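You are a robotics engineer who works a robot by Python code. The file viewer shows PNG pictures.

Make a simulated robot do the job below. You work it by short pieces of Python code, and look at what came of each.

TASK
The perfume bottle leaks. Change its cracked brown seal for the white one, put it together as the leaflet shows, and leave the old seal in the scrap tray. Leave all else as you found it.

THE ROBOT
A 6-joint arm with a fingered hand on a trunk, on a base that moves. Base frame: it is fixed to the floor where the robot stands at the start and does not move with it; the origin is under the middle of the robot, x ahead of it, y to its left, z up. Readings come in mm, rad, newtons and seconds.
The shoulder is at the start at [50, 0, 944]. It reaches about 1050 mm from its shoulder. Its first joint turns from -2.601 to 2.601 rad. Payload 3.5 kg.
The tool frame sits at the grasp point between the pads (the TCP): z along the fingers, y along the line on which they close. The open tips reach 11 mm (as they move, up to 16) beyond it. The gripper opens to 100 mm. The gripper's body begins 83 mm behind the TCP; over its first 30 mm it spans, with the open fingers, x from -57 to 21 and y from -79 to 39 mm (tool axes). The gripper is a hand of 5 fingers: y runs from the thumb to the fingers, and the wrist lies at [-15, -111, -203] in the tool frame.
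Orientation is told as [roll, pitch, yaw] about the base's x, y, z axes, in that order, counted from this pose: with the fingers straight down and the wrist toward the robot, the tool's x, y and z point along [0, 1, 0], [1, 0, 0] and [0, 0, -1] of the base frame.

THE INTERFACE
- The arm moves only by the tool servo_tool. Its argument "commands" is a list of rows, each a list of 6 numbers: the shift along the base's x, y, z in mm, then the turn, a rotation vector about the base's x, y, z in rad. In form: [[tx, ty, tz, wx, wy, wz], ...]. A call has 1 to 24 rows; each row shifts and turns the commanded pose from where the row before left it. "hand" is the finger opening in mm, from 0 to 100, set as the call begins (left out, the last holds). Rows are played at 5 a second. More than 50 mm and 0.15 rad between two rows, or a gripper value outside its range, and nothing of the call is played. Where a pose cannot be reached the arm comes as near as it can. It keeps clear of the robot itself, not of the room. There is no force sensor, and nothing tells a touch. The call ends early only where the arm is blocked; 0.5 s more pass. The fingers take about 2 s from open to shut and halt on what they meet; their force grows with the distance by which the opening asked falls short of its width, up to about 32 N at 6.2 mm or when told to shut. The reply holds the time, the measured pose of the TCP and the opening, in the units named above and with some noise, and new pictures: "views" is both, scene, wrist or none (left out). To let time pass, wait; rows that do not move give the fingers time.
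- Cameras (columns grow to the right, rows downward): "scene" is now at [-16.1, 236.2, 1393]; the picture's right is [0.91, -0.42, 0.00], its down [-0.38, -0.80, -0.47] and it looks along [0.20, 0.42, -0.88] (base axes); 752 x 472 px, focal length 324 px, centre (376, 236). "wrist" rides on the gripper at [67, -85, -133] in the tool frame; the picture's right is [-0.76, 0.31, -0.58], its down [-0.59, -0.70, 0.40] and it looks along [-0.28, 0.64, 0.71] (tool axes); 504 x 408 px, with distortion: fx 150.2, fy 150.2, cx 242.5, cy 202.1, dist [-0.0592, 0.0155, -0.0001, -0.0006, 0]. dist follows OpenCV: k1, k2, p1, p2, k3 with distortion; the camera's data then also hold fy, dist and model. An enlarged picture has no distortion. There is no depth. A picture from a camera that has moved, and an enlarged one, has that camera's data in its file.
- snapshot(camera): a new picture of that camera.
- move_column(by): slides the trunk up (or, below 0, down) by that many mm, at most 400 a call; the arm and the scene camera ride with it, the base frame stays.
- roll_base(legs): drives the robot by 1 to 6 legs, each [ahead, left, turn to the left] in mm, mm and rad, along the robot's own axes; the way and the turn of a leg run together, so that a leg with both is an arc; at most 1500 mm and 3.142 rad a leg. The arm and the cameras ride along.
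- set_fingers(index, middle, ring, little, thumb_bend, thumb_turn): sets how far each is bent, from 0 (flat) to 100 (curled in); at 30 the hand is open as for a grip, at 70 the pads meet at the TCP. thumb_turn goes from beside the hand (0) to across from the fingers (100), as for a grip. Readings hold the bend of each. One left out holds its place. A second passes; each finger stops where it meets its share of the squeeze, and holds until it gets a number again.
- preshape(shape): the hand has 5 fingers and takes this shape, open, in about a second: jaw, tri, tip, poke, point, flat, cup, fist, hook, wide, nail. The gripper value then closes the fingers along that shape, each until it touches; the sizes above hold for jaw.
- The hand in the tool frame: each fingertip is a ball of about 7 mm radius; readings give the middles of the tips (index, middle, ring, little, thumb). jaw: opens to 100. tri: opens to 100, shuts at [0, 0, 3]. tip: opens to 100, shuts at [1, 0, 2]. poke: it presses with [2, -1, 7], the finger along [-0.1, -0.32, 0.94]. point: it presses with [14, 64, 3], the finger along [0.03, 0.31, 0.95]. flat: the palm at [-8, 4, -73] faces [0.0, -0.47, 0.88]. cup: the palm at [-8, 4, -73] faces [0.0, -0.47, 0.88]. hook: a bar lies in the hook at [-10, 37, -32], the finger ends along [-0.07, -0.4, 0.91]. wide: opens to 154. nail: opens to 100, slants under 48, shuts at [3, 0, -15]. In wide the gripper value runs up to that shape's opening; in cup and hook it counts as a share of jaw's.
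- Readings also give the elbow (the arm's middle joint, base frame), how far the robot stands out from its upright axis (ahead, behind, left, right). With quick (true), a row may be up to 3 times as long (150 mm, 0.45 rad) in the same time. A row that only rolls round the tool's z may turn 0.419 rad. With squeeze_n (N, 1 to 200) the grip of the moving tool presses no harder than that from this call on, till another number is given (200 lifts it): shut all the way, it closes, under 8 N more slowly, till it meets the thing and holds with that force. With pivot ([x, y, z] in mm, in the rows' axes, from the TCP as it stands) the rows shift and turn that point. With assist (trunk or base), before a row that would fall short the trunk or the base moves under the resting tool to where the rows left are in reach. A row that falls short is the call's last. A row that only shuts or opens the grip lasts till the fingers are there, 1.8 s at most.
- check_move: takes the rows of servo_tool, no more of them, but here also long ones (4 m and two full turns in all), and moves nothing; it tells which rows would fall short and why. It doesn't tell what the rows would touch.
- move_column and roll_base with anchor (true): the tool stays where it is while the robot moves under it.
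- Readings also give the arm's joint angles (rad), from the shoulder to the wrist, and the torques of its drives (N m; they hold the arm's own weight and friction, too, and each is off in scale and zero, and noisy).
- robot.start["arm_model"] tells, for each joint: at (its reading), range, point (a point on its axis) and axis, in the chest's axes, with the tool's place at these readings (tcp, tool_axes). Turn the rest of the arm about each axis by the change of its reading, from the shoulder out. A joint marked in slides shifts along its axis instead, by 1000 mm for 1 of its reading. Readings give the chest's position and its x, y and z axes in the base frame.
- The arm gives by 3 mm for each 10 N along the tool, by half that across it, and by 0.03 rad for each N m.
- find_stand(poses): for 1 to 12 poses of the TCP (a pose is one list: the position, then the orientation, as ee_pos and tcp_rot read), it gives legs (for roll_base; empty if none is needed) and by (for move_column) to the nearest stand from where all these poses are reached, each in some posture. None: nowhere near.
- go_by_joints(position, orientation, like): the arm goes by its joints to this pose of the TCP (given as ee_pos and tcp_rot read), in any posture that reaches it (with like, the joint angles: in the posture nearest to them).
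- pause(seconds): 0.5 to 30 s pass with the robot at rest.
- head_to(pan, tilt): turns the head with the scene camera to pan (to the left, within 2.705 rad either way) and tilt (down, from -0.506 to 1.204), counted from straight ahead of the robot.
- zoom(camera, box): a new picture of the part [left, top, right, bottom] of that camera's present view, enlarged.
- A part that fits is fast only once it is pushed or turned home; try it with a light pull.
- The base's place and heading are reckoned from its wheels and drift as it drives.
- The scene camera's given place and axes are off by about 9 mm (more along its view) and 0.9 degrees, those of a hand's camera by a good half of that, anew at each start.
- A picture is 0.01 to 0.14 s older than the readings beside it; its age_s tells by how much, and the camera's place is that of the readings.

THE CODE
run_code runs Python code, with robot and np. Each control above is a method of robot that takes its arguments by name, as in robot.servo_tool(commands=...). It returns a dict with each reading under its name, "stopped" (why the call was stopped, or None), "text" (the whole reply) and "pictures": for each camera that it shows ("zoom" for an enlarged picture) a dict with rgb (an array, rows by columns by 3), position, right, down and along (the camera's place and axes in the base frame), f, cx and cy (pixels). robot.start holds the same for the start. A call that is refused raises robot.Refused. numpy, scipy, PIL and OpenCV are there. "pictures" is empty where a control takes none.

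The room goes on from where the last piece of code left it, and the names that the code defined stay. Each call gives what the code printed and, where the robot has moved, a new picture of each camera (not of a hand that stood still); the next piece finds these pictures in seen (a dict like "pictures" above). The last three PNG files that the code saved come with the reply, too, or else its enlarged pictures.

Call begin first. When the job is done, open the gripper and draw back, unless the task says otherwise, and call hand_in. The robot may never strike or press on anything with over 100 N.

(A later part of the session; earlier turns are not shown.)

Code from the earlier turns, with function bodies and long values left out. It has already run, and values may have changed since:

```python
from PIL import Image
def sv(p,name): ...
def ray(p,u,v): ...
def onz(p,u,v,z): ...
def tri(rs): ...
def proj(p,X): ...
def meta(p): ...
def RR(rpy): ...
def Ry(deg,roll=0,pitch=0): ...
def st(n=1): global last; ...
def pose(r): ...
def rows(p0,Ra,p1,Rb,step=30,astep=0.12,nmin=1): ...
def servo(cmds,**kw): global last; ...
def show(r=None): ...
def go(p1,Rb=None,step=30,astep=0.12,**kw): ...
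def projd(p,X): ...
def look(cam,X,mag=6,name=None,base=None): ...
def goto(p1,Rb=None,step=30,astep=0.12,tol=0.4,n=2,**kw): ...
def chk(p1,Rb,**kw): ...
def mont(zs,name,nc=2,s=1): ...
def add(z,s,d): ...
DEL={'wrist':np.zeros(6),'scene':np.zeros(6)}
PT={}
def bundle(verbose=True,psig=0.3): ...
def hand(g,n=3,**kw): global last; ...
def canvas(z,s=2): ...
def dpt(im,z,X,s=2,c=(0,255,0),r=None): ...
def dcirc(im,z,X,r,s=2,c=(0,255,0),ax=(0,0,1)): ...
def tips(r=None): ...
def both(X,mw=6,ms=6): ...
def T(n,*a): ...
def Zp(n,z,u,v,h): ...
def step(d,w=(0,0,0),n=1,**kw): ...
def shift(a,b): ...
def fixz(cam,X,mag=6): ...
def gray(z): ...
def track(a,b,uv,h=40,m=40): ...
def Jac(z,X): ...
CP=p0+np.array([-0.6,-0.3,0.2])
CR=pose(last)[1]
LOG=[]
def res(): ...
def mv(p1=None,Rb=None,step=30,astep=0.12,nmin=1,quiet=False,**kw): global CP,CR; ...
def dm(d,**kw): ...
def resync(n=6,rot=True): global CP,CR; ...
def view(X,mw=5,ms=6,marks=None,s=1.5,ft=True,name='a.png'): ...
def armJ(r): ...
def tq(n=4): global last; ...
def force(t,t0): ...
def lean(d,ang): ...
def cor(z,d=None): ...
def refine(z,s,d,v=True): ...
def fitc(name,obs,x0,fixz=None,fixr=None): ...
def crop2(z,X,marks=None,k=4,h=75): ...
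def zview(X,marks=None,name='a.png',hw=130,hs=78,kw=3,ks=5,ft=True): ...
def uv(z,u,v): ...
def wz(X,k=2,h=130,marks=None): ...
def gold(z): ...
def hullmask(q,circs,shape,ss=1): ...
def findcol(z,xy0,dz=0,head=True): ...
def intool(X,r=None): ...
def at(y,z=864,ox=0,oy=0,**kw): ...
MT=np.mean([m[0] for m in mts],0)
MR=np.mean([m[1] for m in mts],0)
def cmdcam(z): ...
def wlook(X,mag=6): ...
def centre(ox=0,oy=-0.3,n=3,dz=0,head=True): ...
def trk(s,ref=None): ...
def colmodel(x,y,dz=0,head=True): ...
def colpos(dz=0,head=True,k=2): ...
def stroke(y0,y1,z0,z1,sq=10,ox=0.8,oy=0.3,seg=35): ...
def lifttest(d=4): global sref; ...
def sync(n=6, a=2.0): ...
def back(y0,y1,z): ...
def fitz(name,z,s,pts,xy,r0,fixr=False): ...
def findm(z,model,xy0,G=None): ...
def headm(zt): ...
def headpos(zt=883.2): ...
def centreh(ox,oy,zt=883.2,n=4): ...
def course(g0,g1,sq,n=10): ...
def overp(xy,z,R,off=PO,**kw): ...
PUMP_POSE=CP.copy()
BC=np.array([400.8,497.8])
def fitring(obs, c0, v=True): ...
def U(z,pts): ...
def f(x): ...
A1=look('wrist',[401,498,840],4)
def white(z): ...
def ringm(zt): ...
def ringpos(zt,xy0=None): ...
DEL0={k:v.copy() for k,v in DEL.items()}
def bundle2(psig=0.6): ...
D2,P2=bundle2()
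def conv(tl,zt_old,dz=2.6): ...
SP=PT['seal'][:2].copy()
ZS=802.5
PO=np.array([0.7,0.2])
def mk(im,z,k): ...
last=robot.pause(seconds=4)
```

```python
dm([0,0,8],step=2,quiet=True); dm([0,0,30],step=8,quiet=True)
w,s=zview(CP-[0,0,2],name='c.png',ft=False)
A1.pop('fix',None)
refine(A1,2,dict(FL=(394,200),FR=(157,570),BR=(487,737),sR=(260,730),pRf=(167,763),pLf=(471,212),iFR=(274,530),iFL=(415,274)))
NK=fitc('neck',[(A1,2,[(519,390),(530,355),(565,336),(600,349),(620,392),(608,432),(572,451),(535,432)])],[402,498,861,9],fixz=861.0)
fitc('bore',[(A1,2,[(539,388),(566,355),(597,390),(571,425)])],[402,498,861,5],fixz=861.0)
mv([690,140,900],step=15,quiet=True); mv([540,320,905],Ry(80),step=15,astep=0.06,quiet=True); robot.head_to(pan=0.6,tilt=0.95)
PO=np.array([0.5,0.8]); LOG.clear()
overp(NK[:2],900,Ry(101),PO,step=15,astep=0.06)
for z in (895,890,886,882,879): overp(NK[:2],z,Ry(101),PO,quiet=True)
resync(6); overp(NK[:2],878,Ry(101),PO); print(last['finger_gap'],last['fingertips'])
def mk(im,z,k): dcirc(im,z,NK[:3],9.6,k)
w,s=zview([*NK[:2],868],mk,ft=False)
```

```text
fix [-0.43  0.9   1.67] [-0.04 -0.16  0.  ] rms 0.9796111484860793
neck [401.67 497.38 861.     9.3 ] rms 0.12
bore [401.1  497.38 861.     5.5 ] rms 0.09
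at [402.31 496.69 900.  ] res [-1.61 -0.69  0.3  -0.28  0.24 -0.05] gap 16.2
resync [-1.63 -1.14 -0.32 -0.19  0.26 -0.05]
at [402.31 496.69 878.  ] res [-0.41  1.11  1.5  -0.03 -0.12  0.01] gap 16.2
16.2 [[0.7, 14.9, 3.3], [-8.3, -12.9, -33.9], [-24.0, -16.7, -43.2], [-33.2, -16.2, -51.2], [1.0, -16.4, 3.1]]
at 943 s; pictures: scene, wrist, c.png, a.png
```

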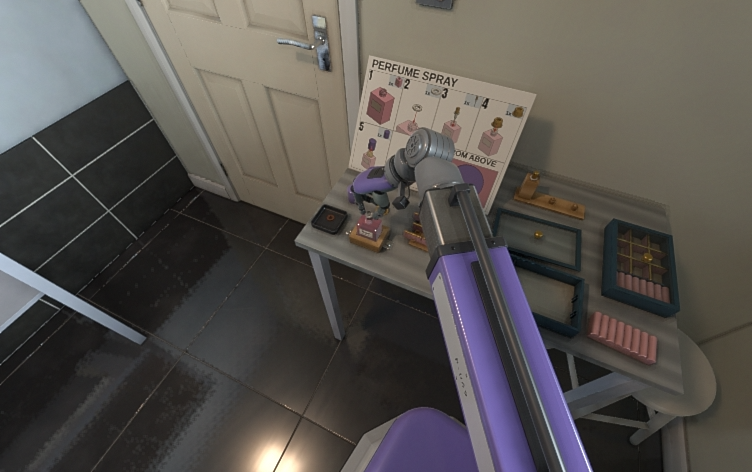

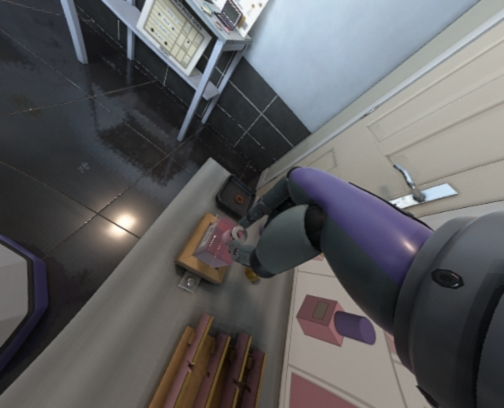

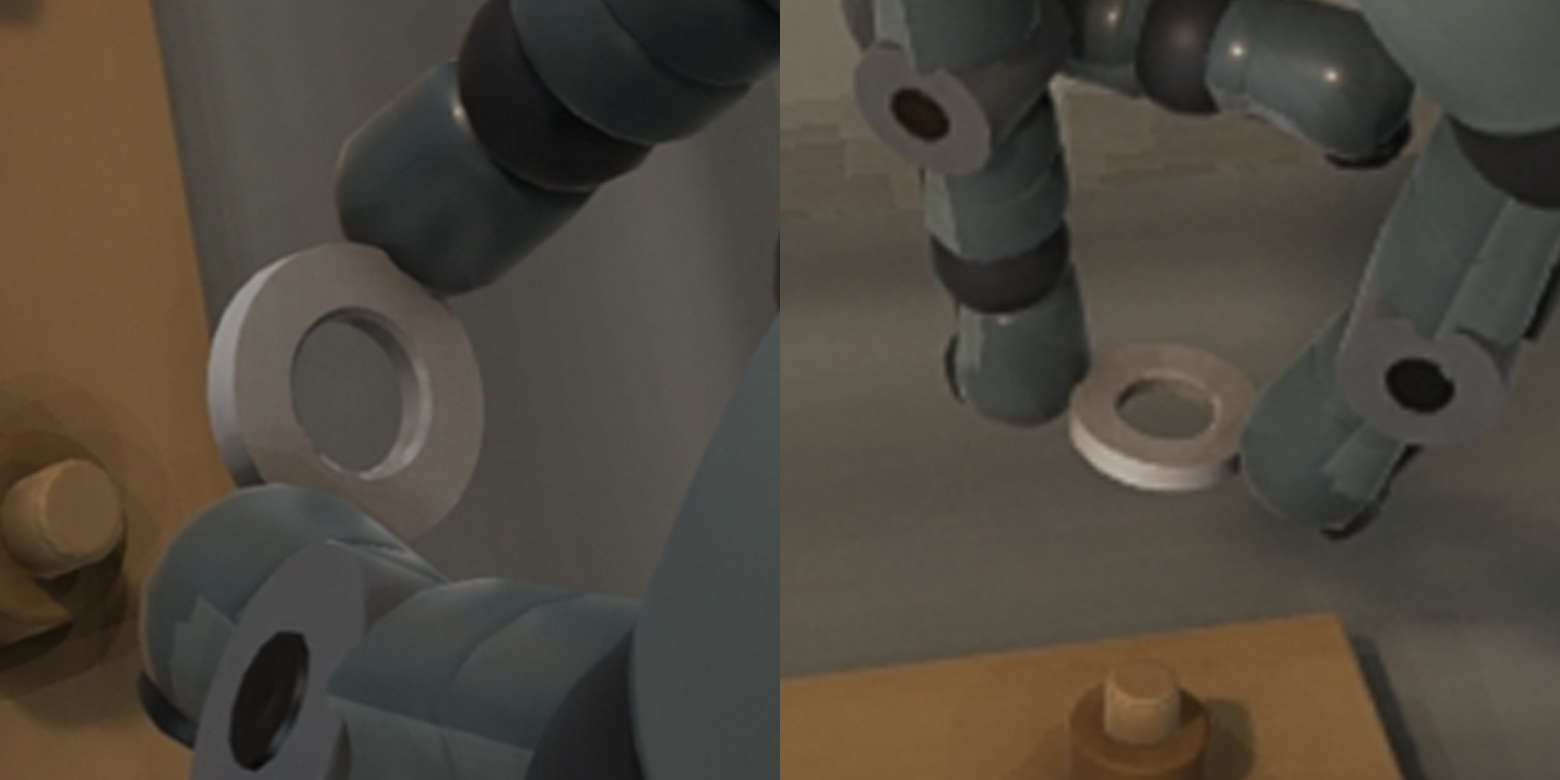

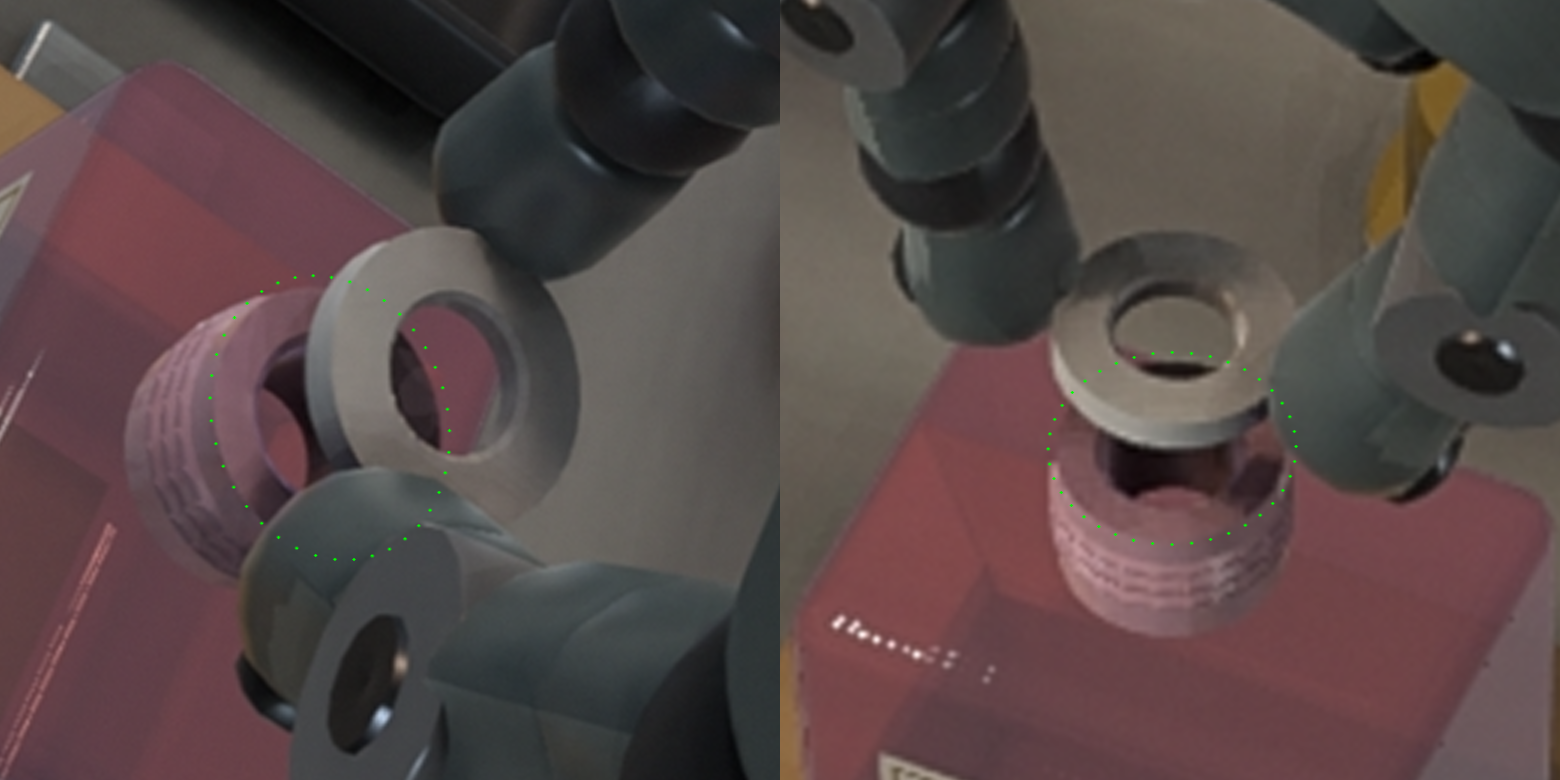

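```python
dm([-0.2,0.3,-8.5],step=2.5)
w,s=zview([*NK[:2],863],mk,ft=False)
```

```text
at [402.11 496.99 869.5 ] res [-0.41 -0.39  0.9  -0.03 -0.12  0.01] gap 16.2
at 944 s; pictures: scene, wrist, a.png
```

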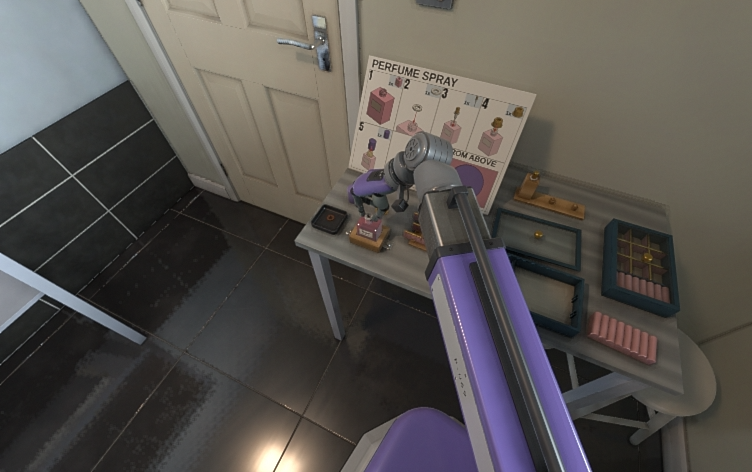

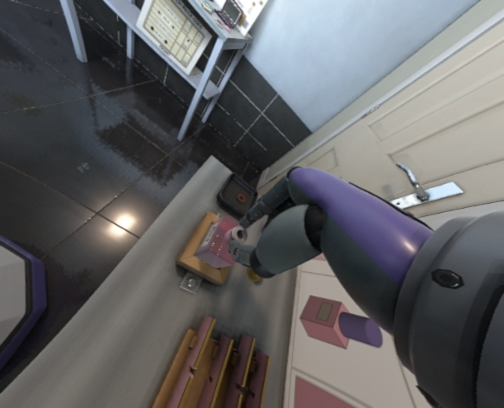

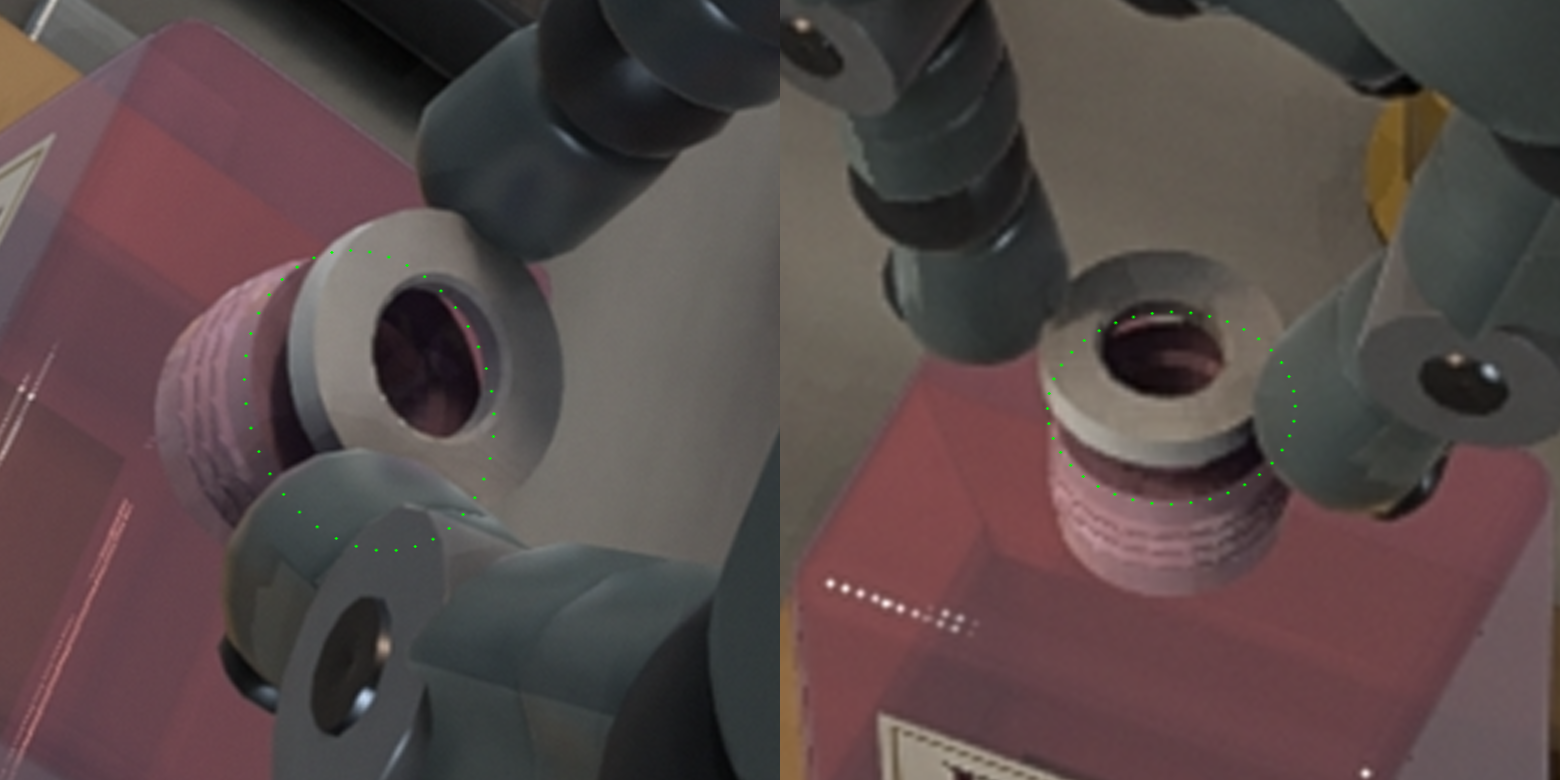

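```python
print(CP,CR,NK,BC)
st()
```

```text
[402.11 496.99 869.5 ] [[-0.98 -0.19  0.  ]
 [-0.19  0.98  0.  ]
 [ 0.    0.   -1.  ]] [401.67 497.38 861.     9.3 ] [400.8 497.8]
at 944 s; pictures: scene, wrist
```

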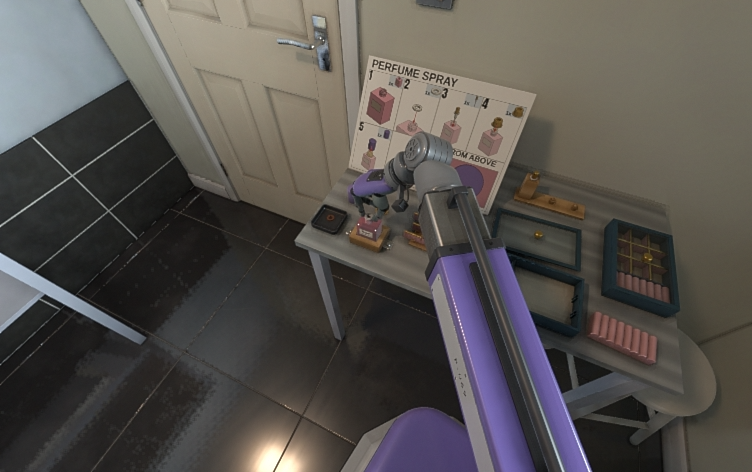

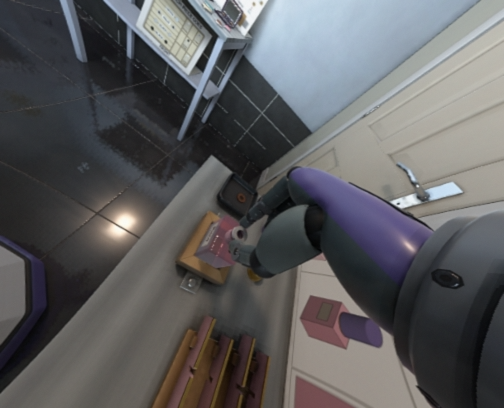

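```python
dm([0.25,-0.4,-2.0],step=1.5)
t0=tq(3)
def mk(im,z,k): 
    dcirc(im,z,NK[:3],9.3,k)
w,s=zview([NK[0],NK[1],863],None,ft=False,hw=90,hs=50,kw=4,ks=7)
```

```text
at [402.36 496.59 867.5 ] res [-1.06  1.41  0.5  -0.03 -0.12  0.01] gap 16.2
at 946 s; pictures: scene, wrist, a.png
```

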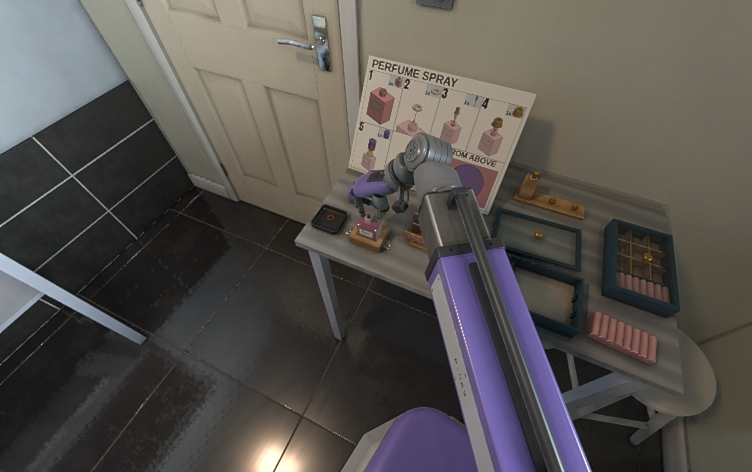

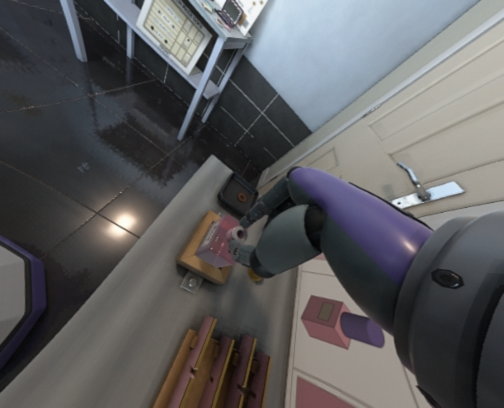

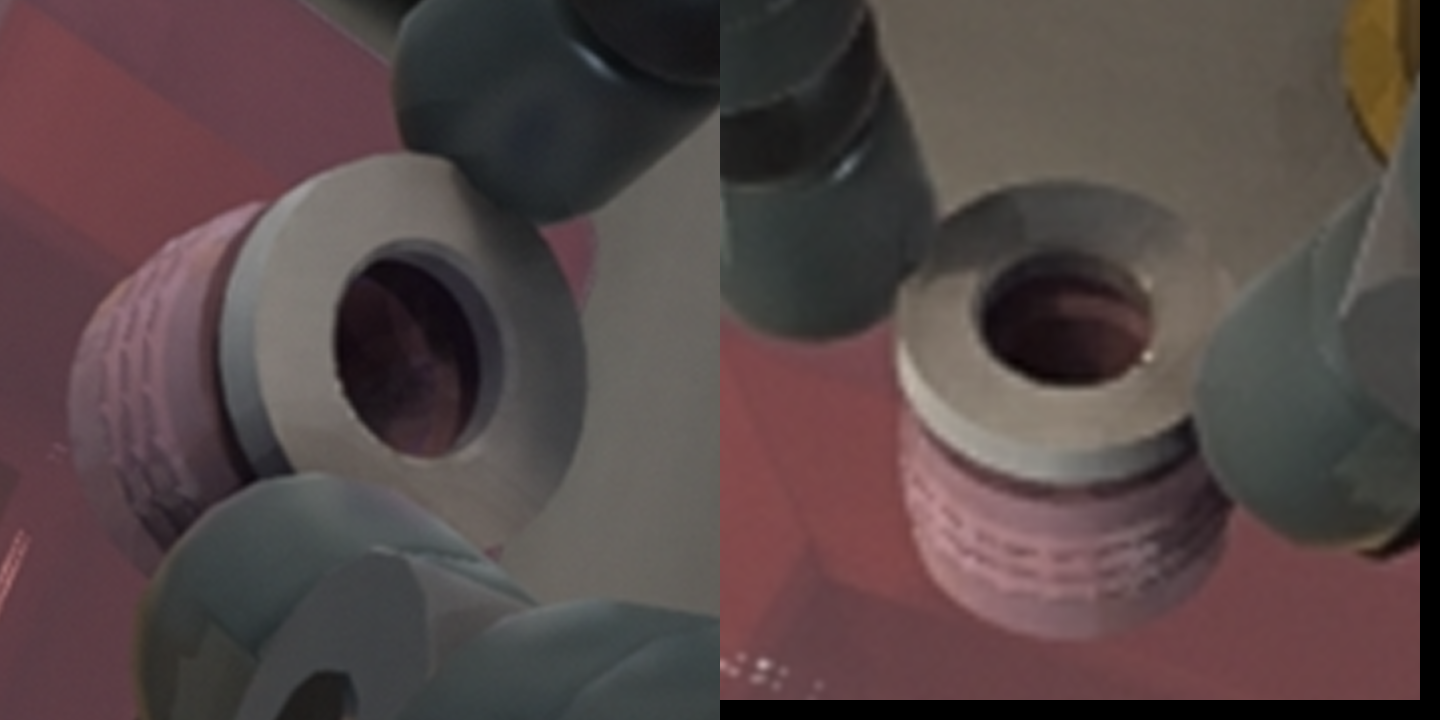

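```python
dm([0,0,-1.6],step=1)
print(force(tq(3),t0))
w,s=zview([NK[0],NK[1],863],None,ft=False,hw=90,hs=50,kw=4,ks=7)
```

```text
at [402.36 496.59 865.9 ] res [ 1.04  2.21  0.4  -0.03 -0.12  0.01] gap 16.2
[-0.41 -0.07 -0.51  0.   -0.01 -0.04]
at 948 s; pictures: scene, wrist, a.png
```

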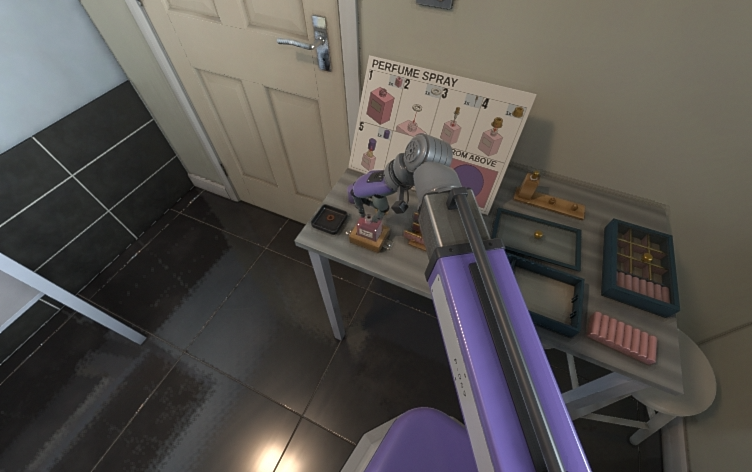

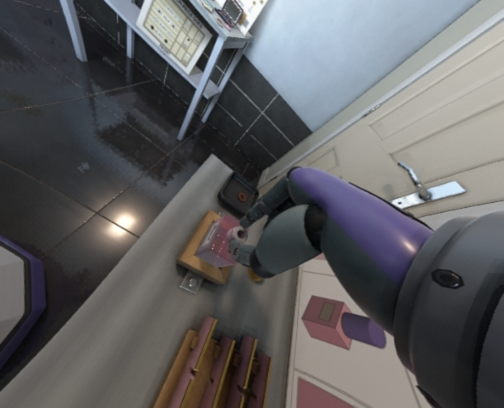

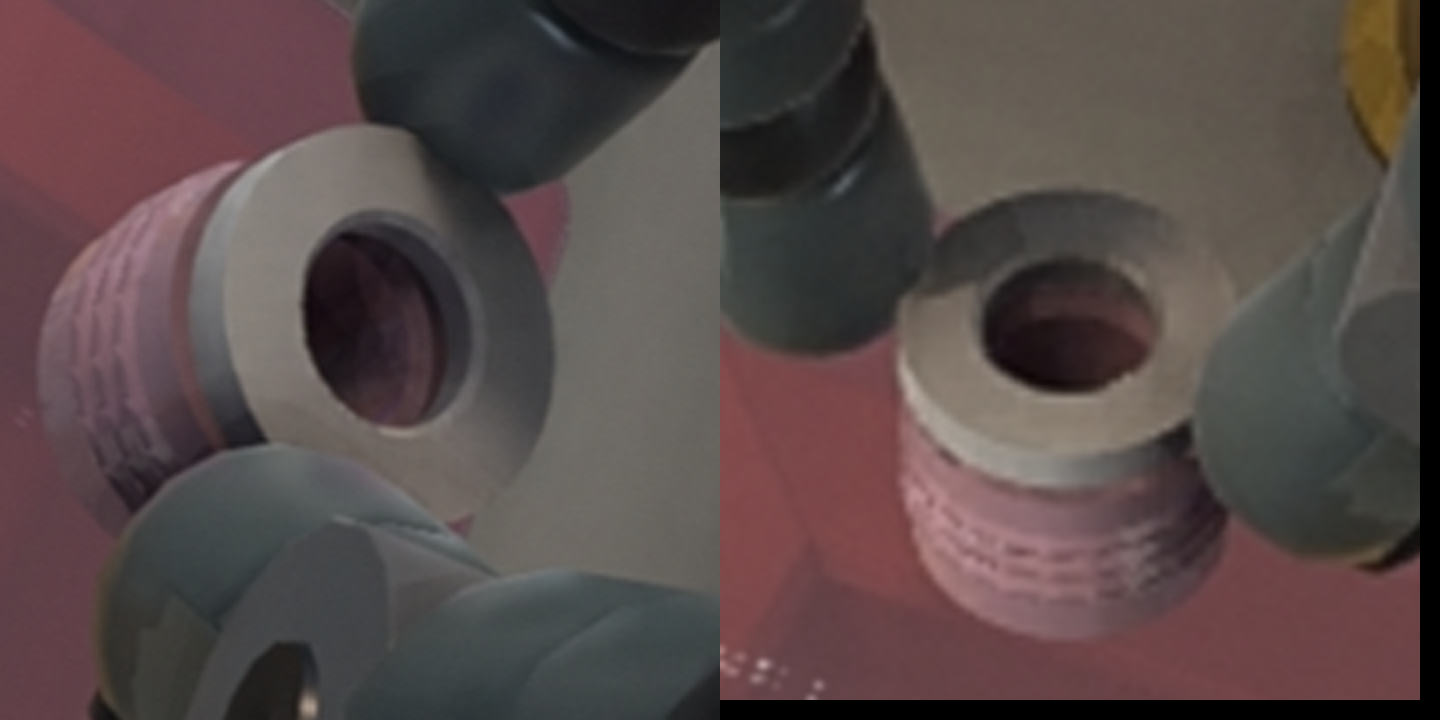

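```python
dm([0,0,-0.8],step=1)
print(force(tq(3),t0))
w,s=zview([NK[0],NK[1],863],None,ft=False,hw=90,hs=50,kw=4,ks=7)
```

```text
at [402.36 496.59 865.1 ] res [ 1.04  2.21  1.3  -0.03 -0.12  0.01] gap 16.2
[-0.21 -0.01 -0.58  0.01 -0.01 -0.02]
at 949 s; pictures: scene, wrist, a.png
```

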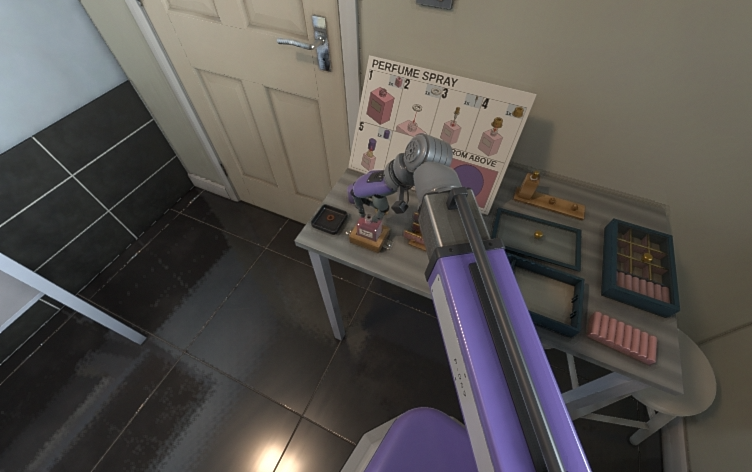

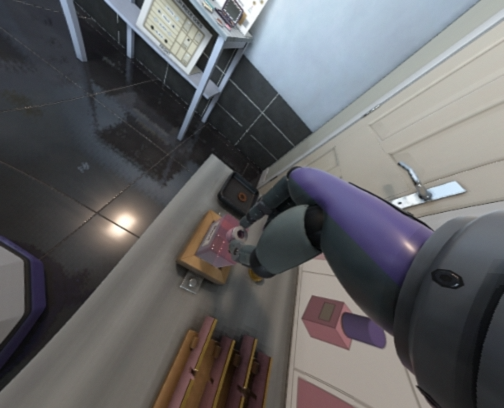

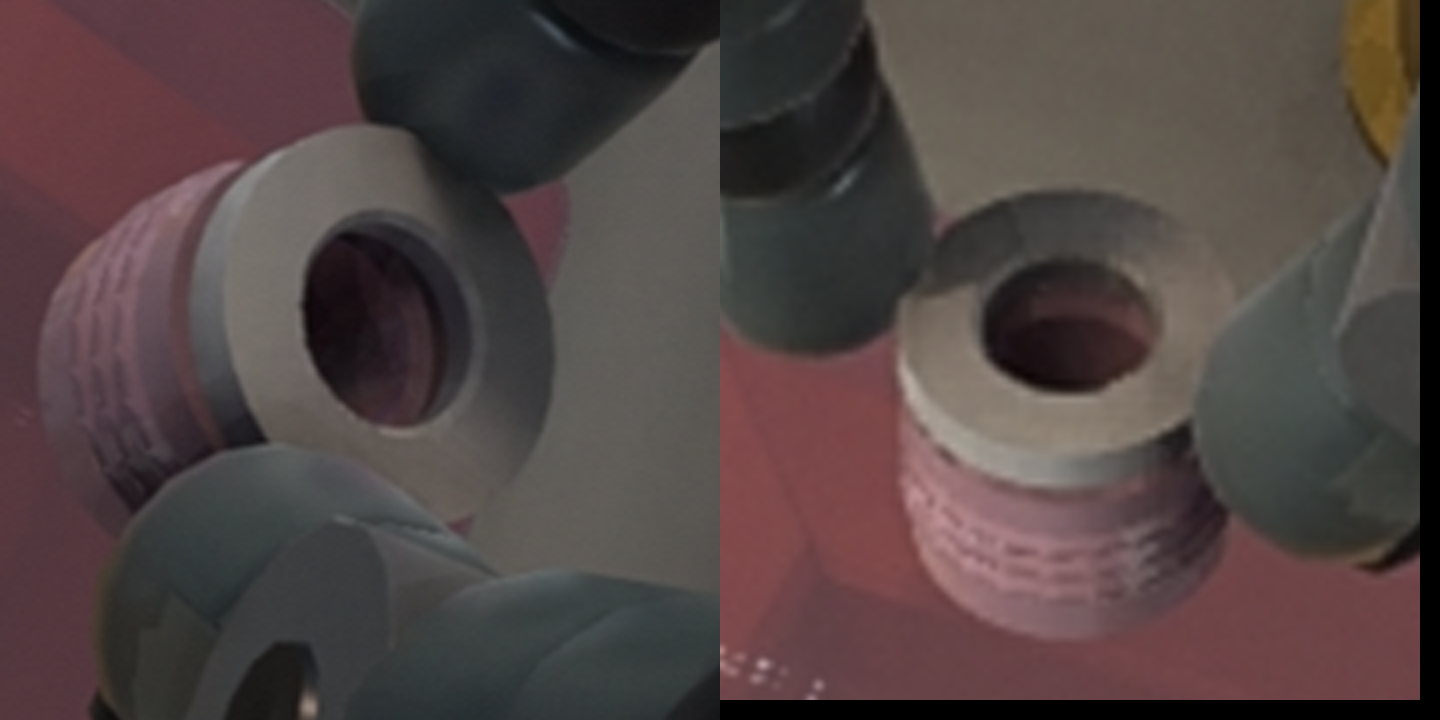

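```python
dm([0,0,4],step=2)
dm([0,-0.7,0],step=2)
dm([0,0,-4.2],step=1.2)
print(force(tq(3),t0))
w,s=zview([NK[0],NK[1],863],None,ft=False,hw=90,hs=50,kw=4,ks=7)
```

```text
at [402.36 496.59 869.1 ] res [ 0.14  1.21  1.   -0.03 -0.12  0.01] gap 16.2
at [402.36 495.89 869.1 ] res [ 0.04  0.61  1.3  -0.03 -0.12  0.01] gap 16.2
at [402.36 495.89 864.9 ] res [ 0.54  0.41  0.8  -0.03 -0.12  0.01] gap 16.2
[-0.18 -0.25 -0.65 -0.01 -0.01 -0.03]
at 952 s; pictures: scene, wrist, a.png
```

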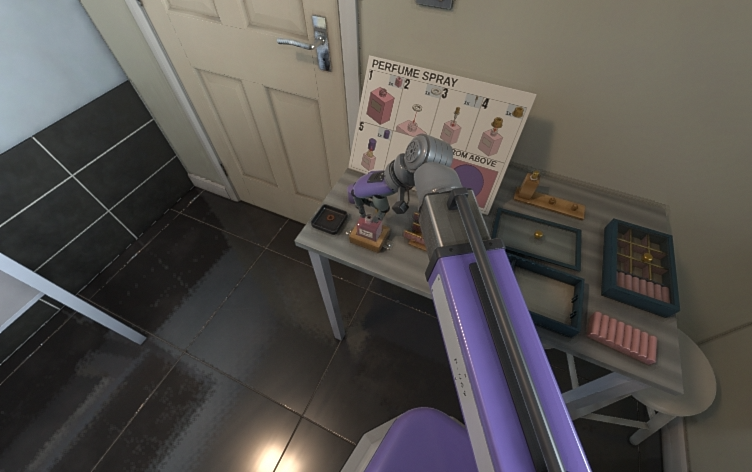

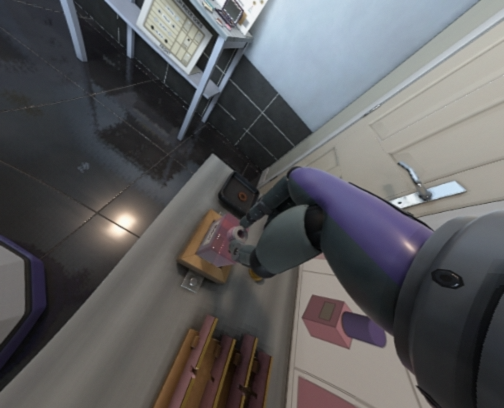

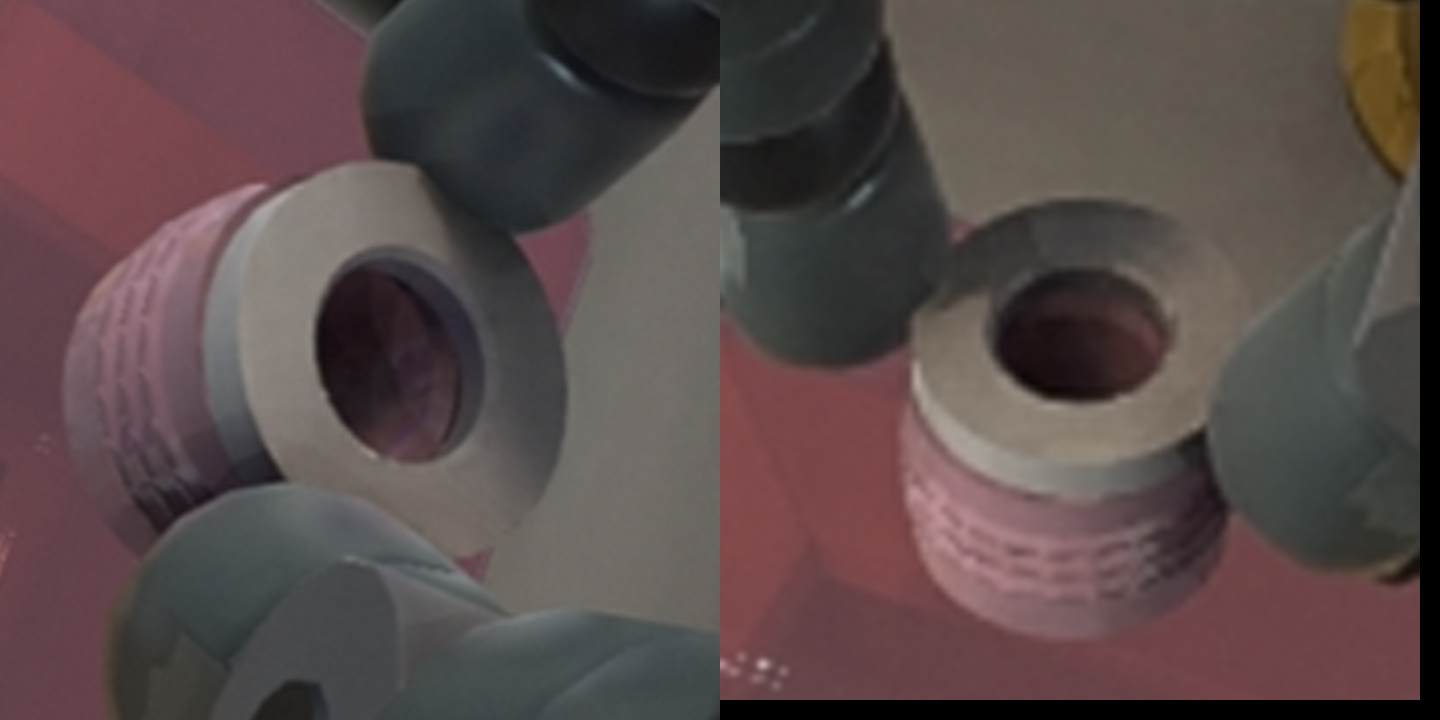

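```python
dm([0,0,4],step=2)
dm([-0.7,0.35,0],step=2)
dm([0,0,-4.2],step=1.2)
print(force(tq(3),t0))
w,s=zview([NK[0],NK[1],863],None,ft=False,hw=90,hs=50,kw=4,ks=7)
```

```text
at [402.36 495.89 868.9 ] res [ 0.44  0.61  0.2  -0.03 -0.12  0.01] gap 16.2
at [401.66 496.24 868.9 ] res [ 1.04  0.26  0.2  -0.03 -0.12  0.01] gap 16.2
at [401.66 496.24 864.7 ] res [ 0.74 -0.64  0.9  -0.03 -0.12  0.01] gap 16.2
[-0.32 -0.4  -1.11  0.   -0.01 -0.02]
at 956 s; pictures: scene, wrist, a.png
```

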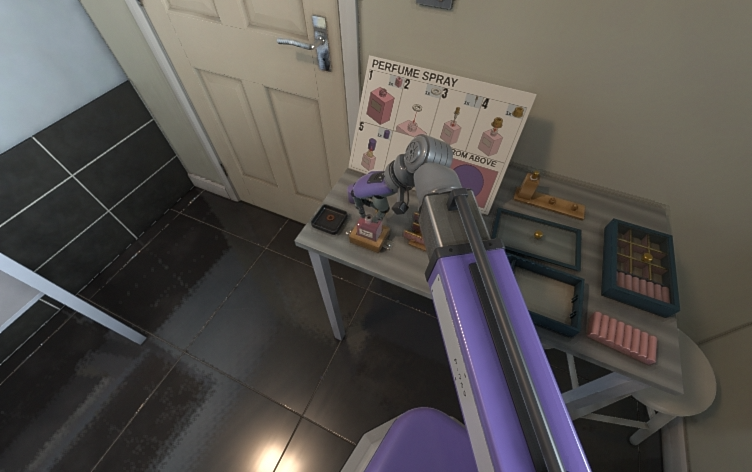

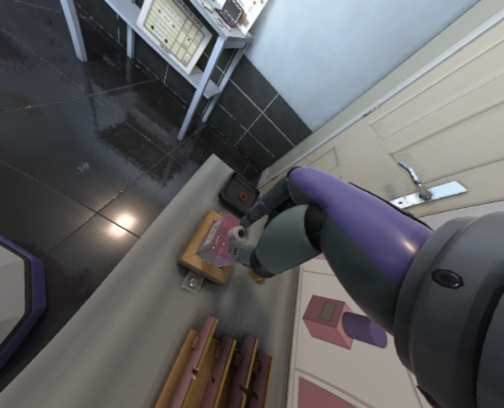

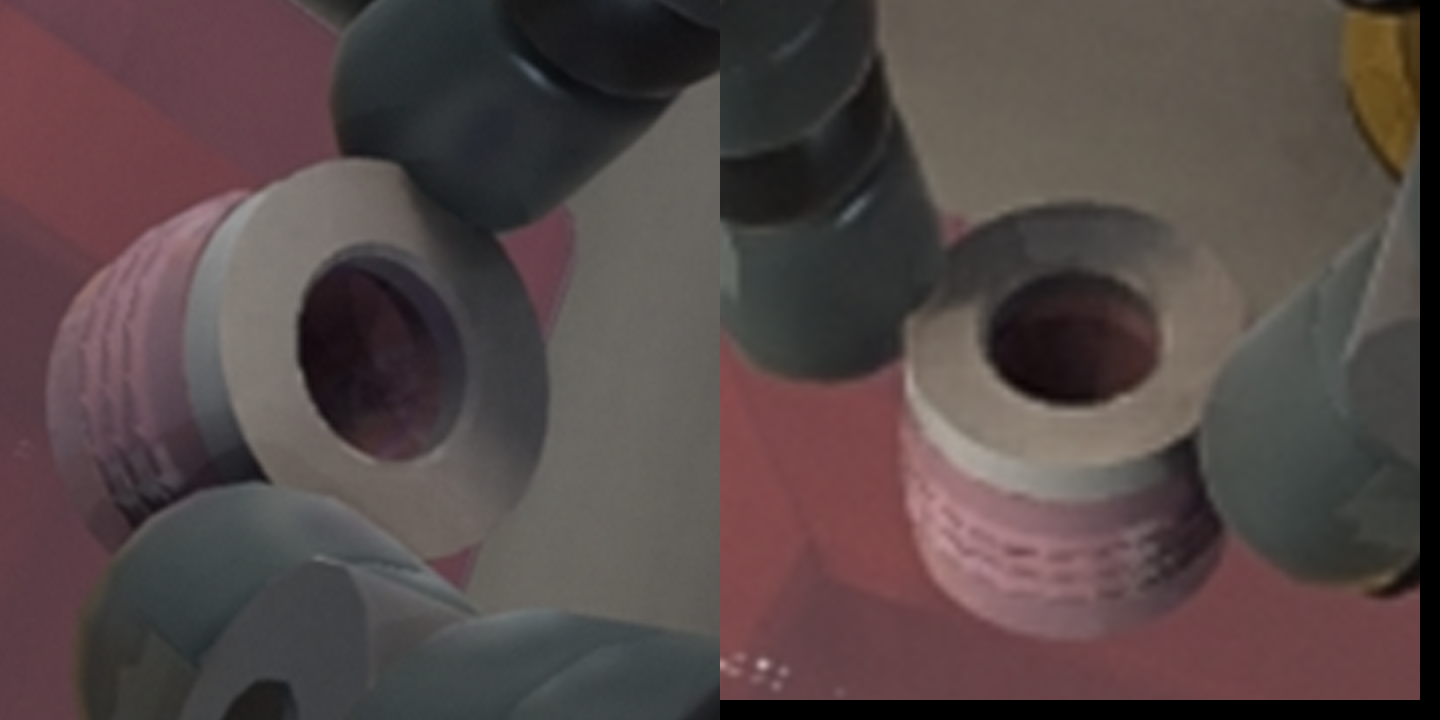

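```python
hand(24,3); hand(36,3)
dm([0,0,22],step=5)
w,s=zview([NK[0],NK[1],863],None,ft=False,hw=90,hs=50,kw=4,ks=7)
```

```text
at [401.66 496.24 886.7 ] res [ 0.44  0.26  0.5  -0.01 -0.24  0.01] gap 29.6
at 965 s; pictures: scene, wrist, a.png
```

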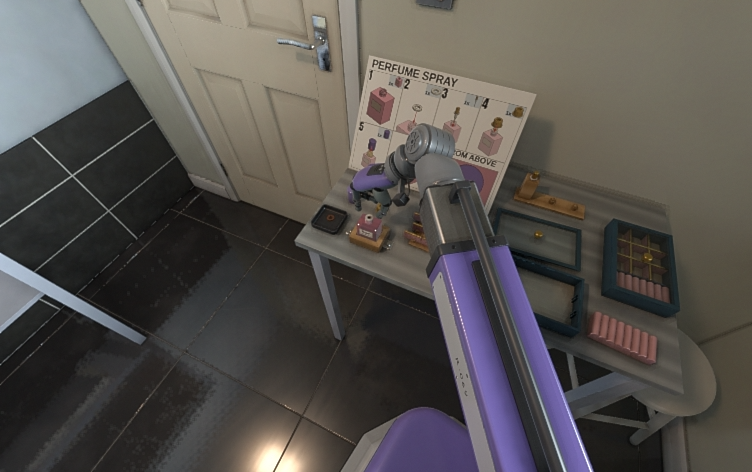

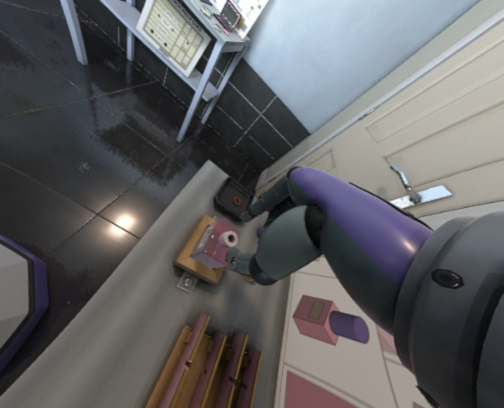

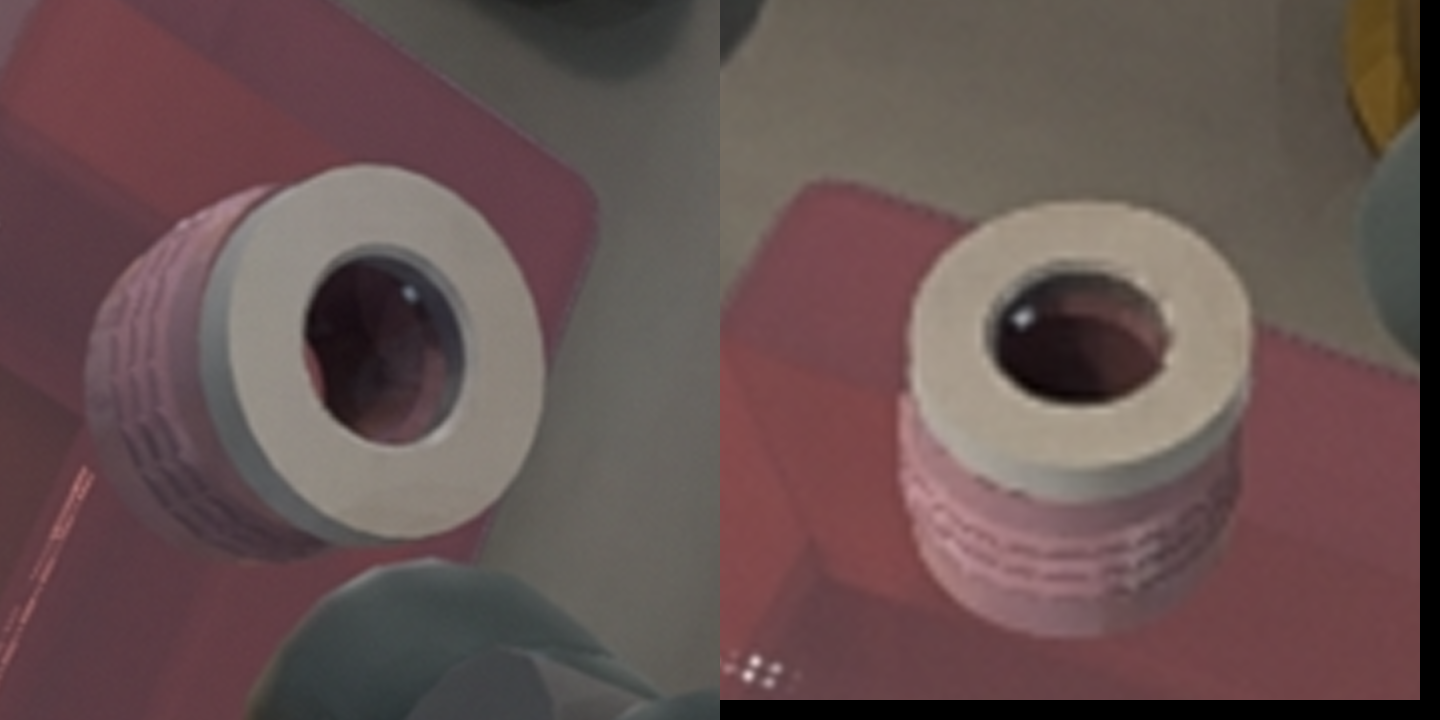

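```python
xy,w,im=ringpos(863.9,NK[:2]); print('seal',xy); SEAL=xy.copy()
print(PUMP_POSE)
hand(40,2,squeeze_n=200)
mv([CP[0],CP[1],955],step=20)
mv([580,270,960],Ry(75))
mv([735,222,945],Ry(60))
last=robot.head_to(pan=0.1,tilt=0.8)
Pp=np.array(PUMP_POSE[0]) if isinstance(PUMP_POSE,(tuple,list)) else PUMP_POSE
print(Pp)
```

```text
seal [401.67 497.03]
[765.37 230.67 861.8 ]
at [401.66 496.24 955.  ] res [ 1.14  0.56  0.1  -0.01 -0.24  0.01] gap 31.7
at [580. 270. 960.] res [-0.5   0.6   0.1   0.16 -0.28 -0.  ] gap 31.7
at [735. 222. 945.] res [ 0.7  -0.6   1.7   0.03 -0.28 -0.01] gap 31.7
[765.37 230.67 861.8 ]
at 979 s; pictures: scene, wrist, 1868_zoom.png
```

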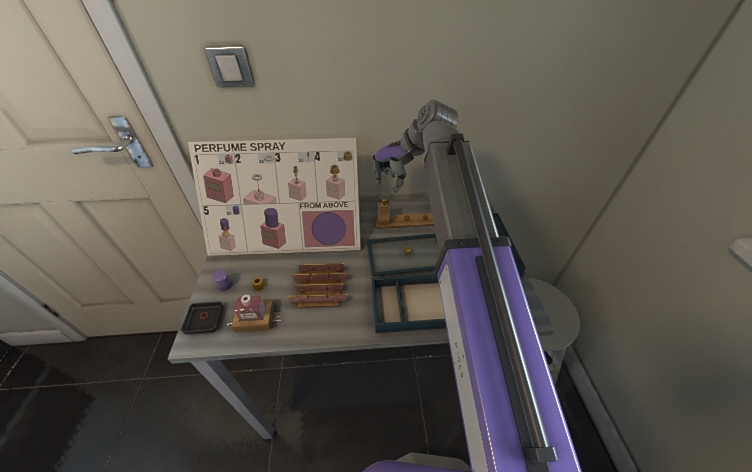

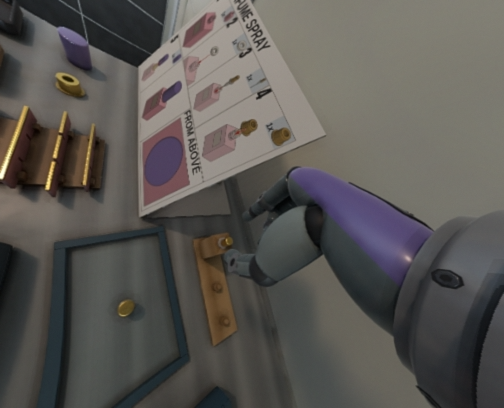

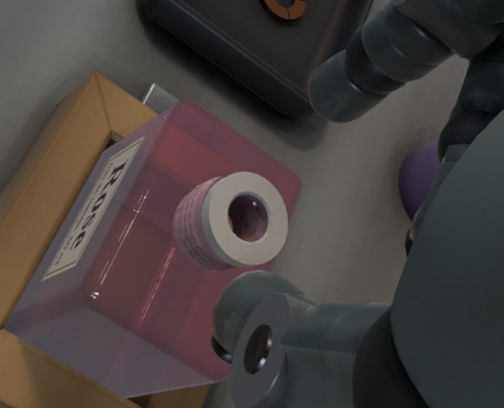

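```python
z=robot.zoom(camera='scene',box=[180,133,372,258])['pictures']['zoom']
Image.fromarray(z['rgb']).resize((1504,944),Image.LANCZOS).save('b.png')
LOG.clear()
mv([755,228,915],Ry(60)); mv([765.4,230.7,895]); mv([765.4,230.7,882],step=7)
w,s=zview([766,232,862],None)
```

```text
at [755. 228. 915.] res [-0.1  -0.3   2.   -0.15 -0.38  0.05] gap 31.7
at [765.4 230.7 895. ] res [ 0.9   1.3   0.6  -0.25 -0.32  0.05] gap 31.7
at [765.4 230.7 882. ] res [ 0.6   1.9   1.   -0.13 -0.45  0.1 ] gap 31.7
at 986 s; pictures: scene, wrist, b.png, a.png
```

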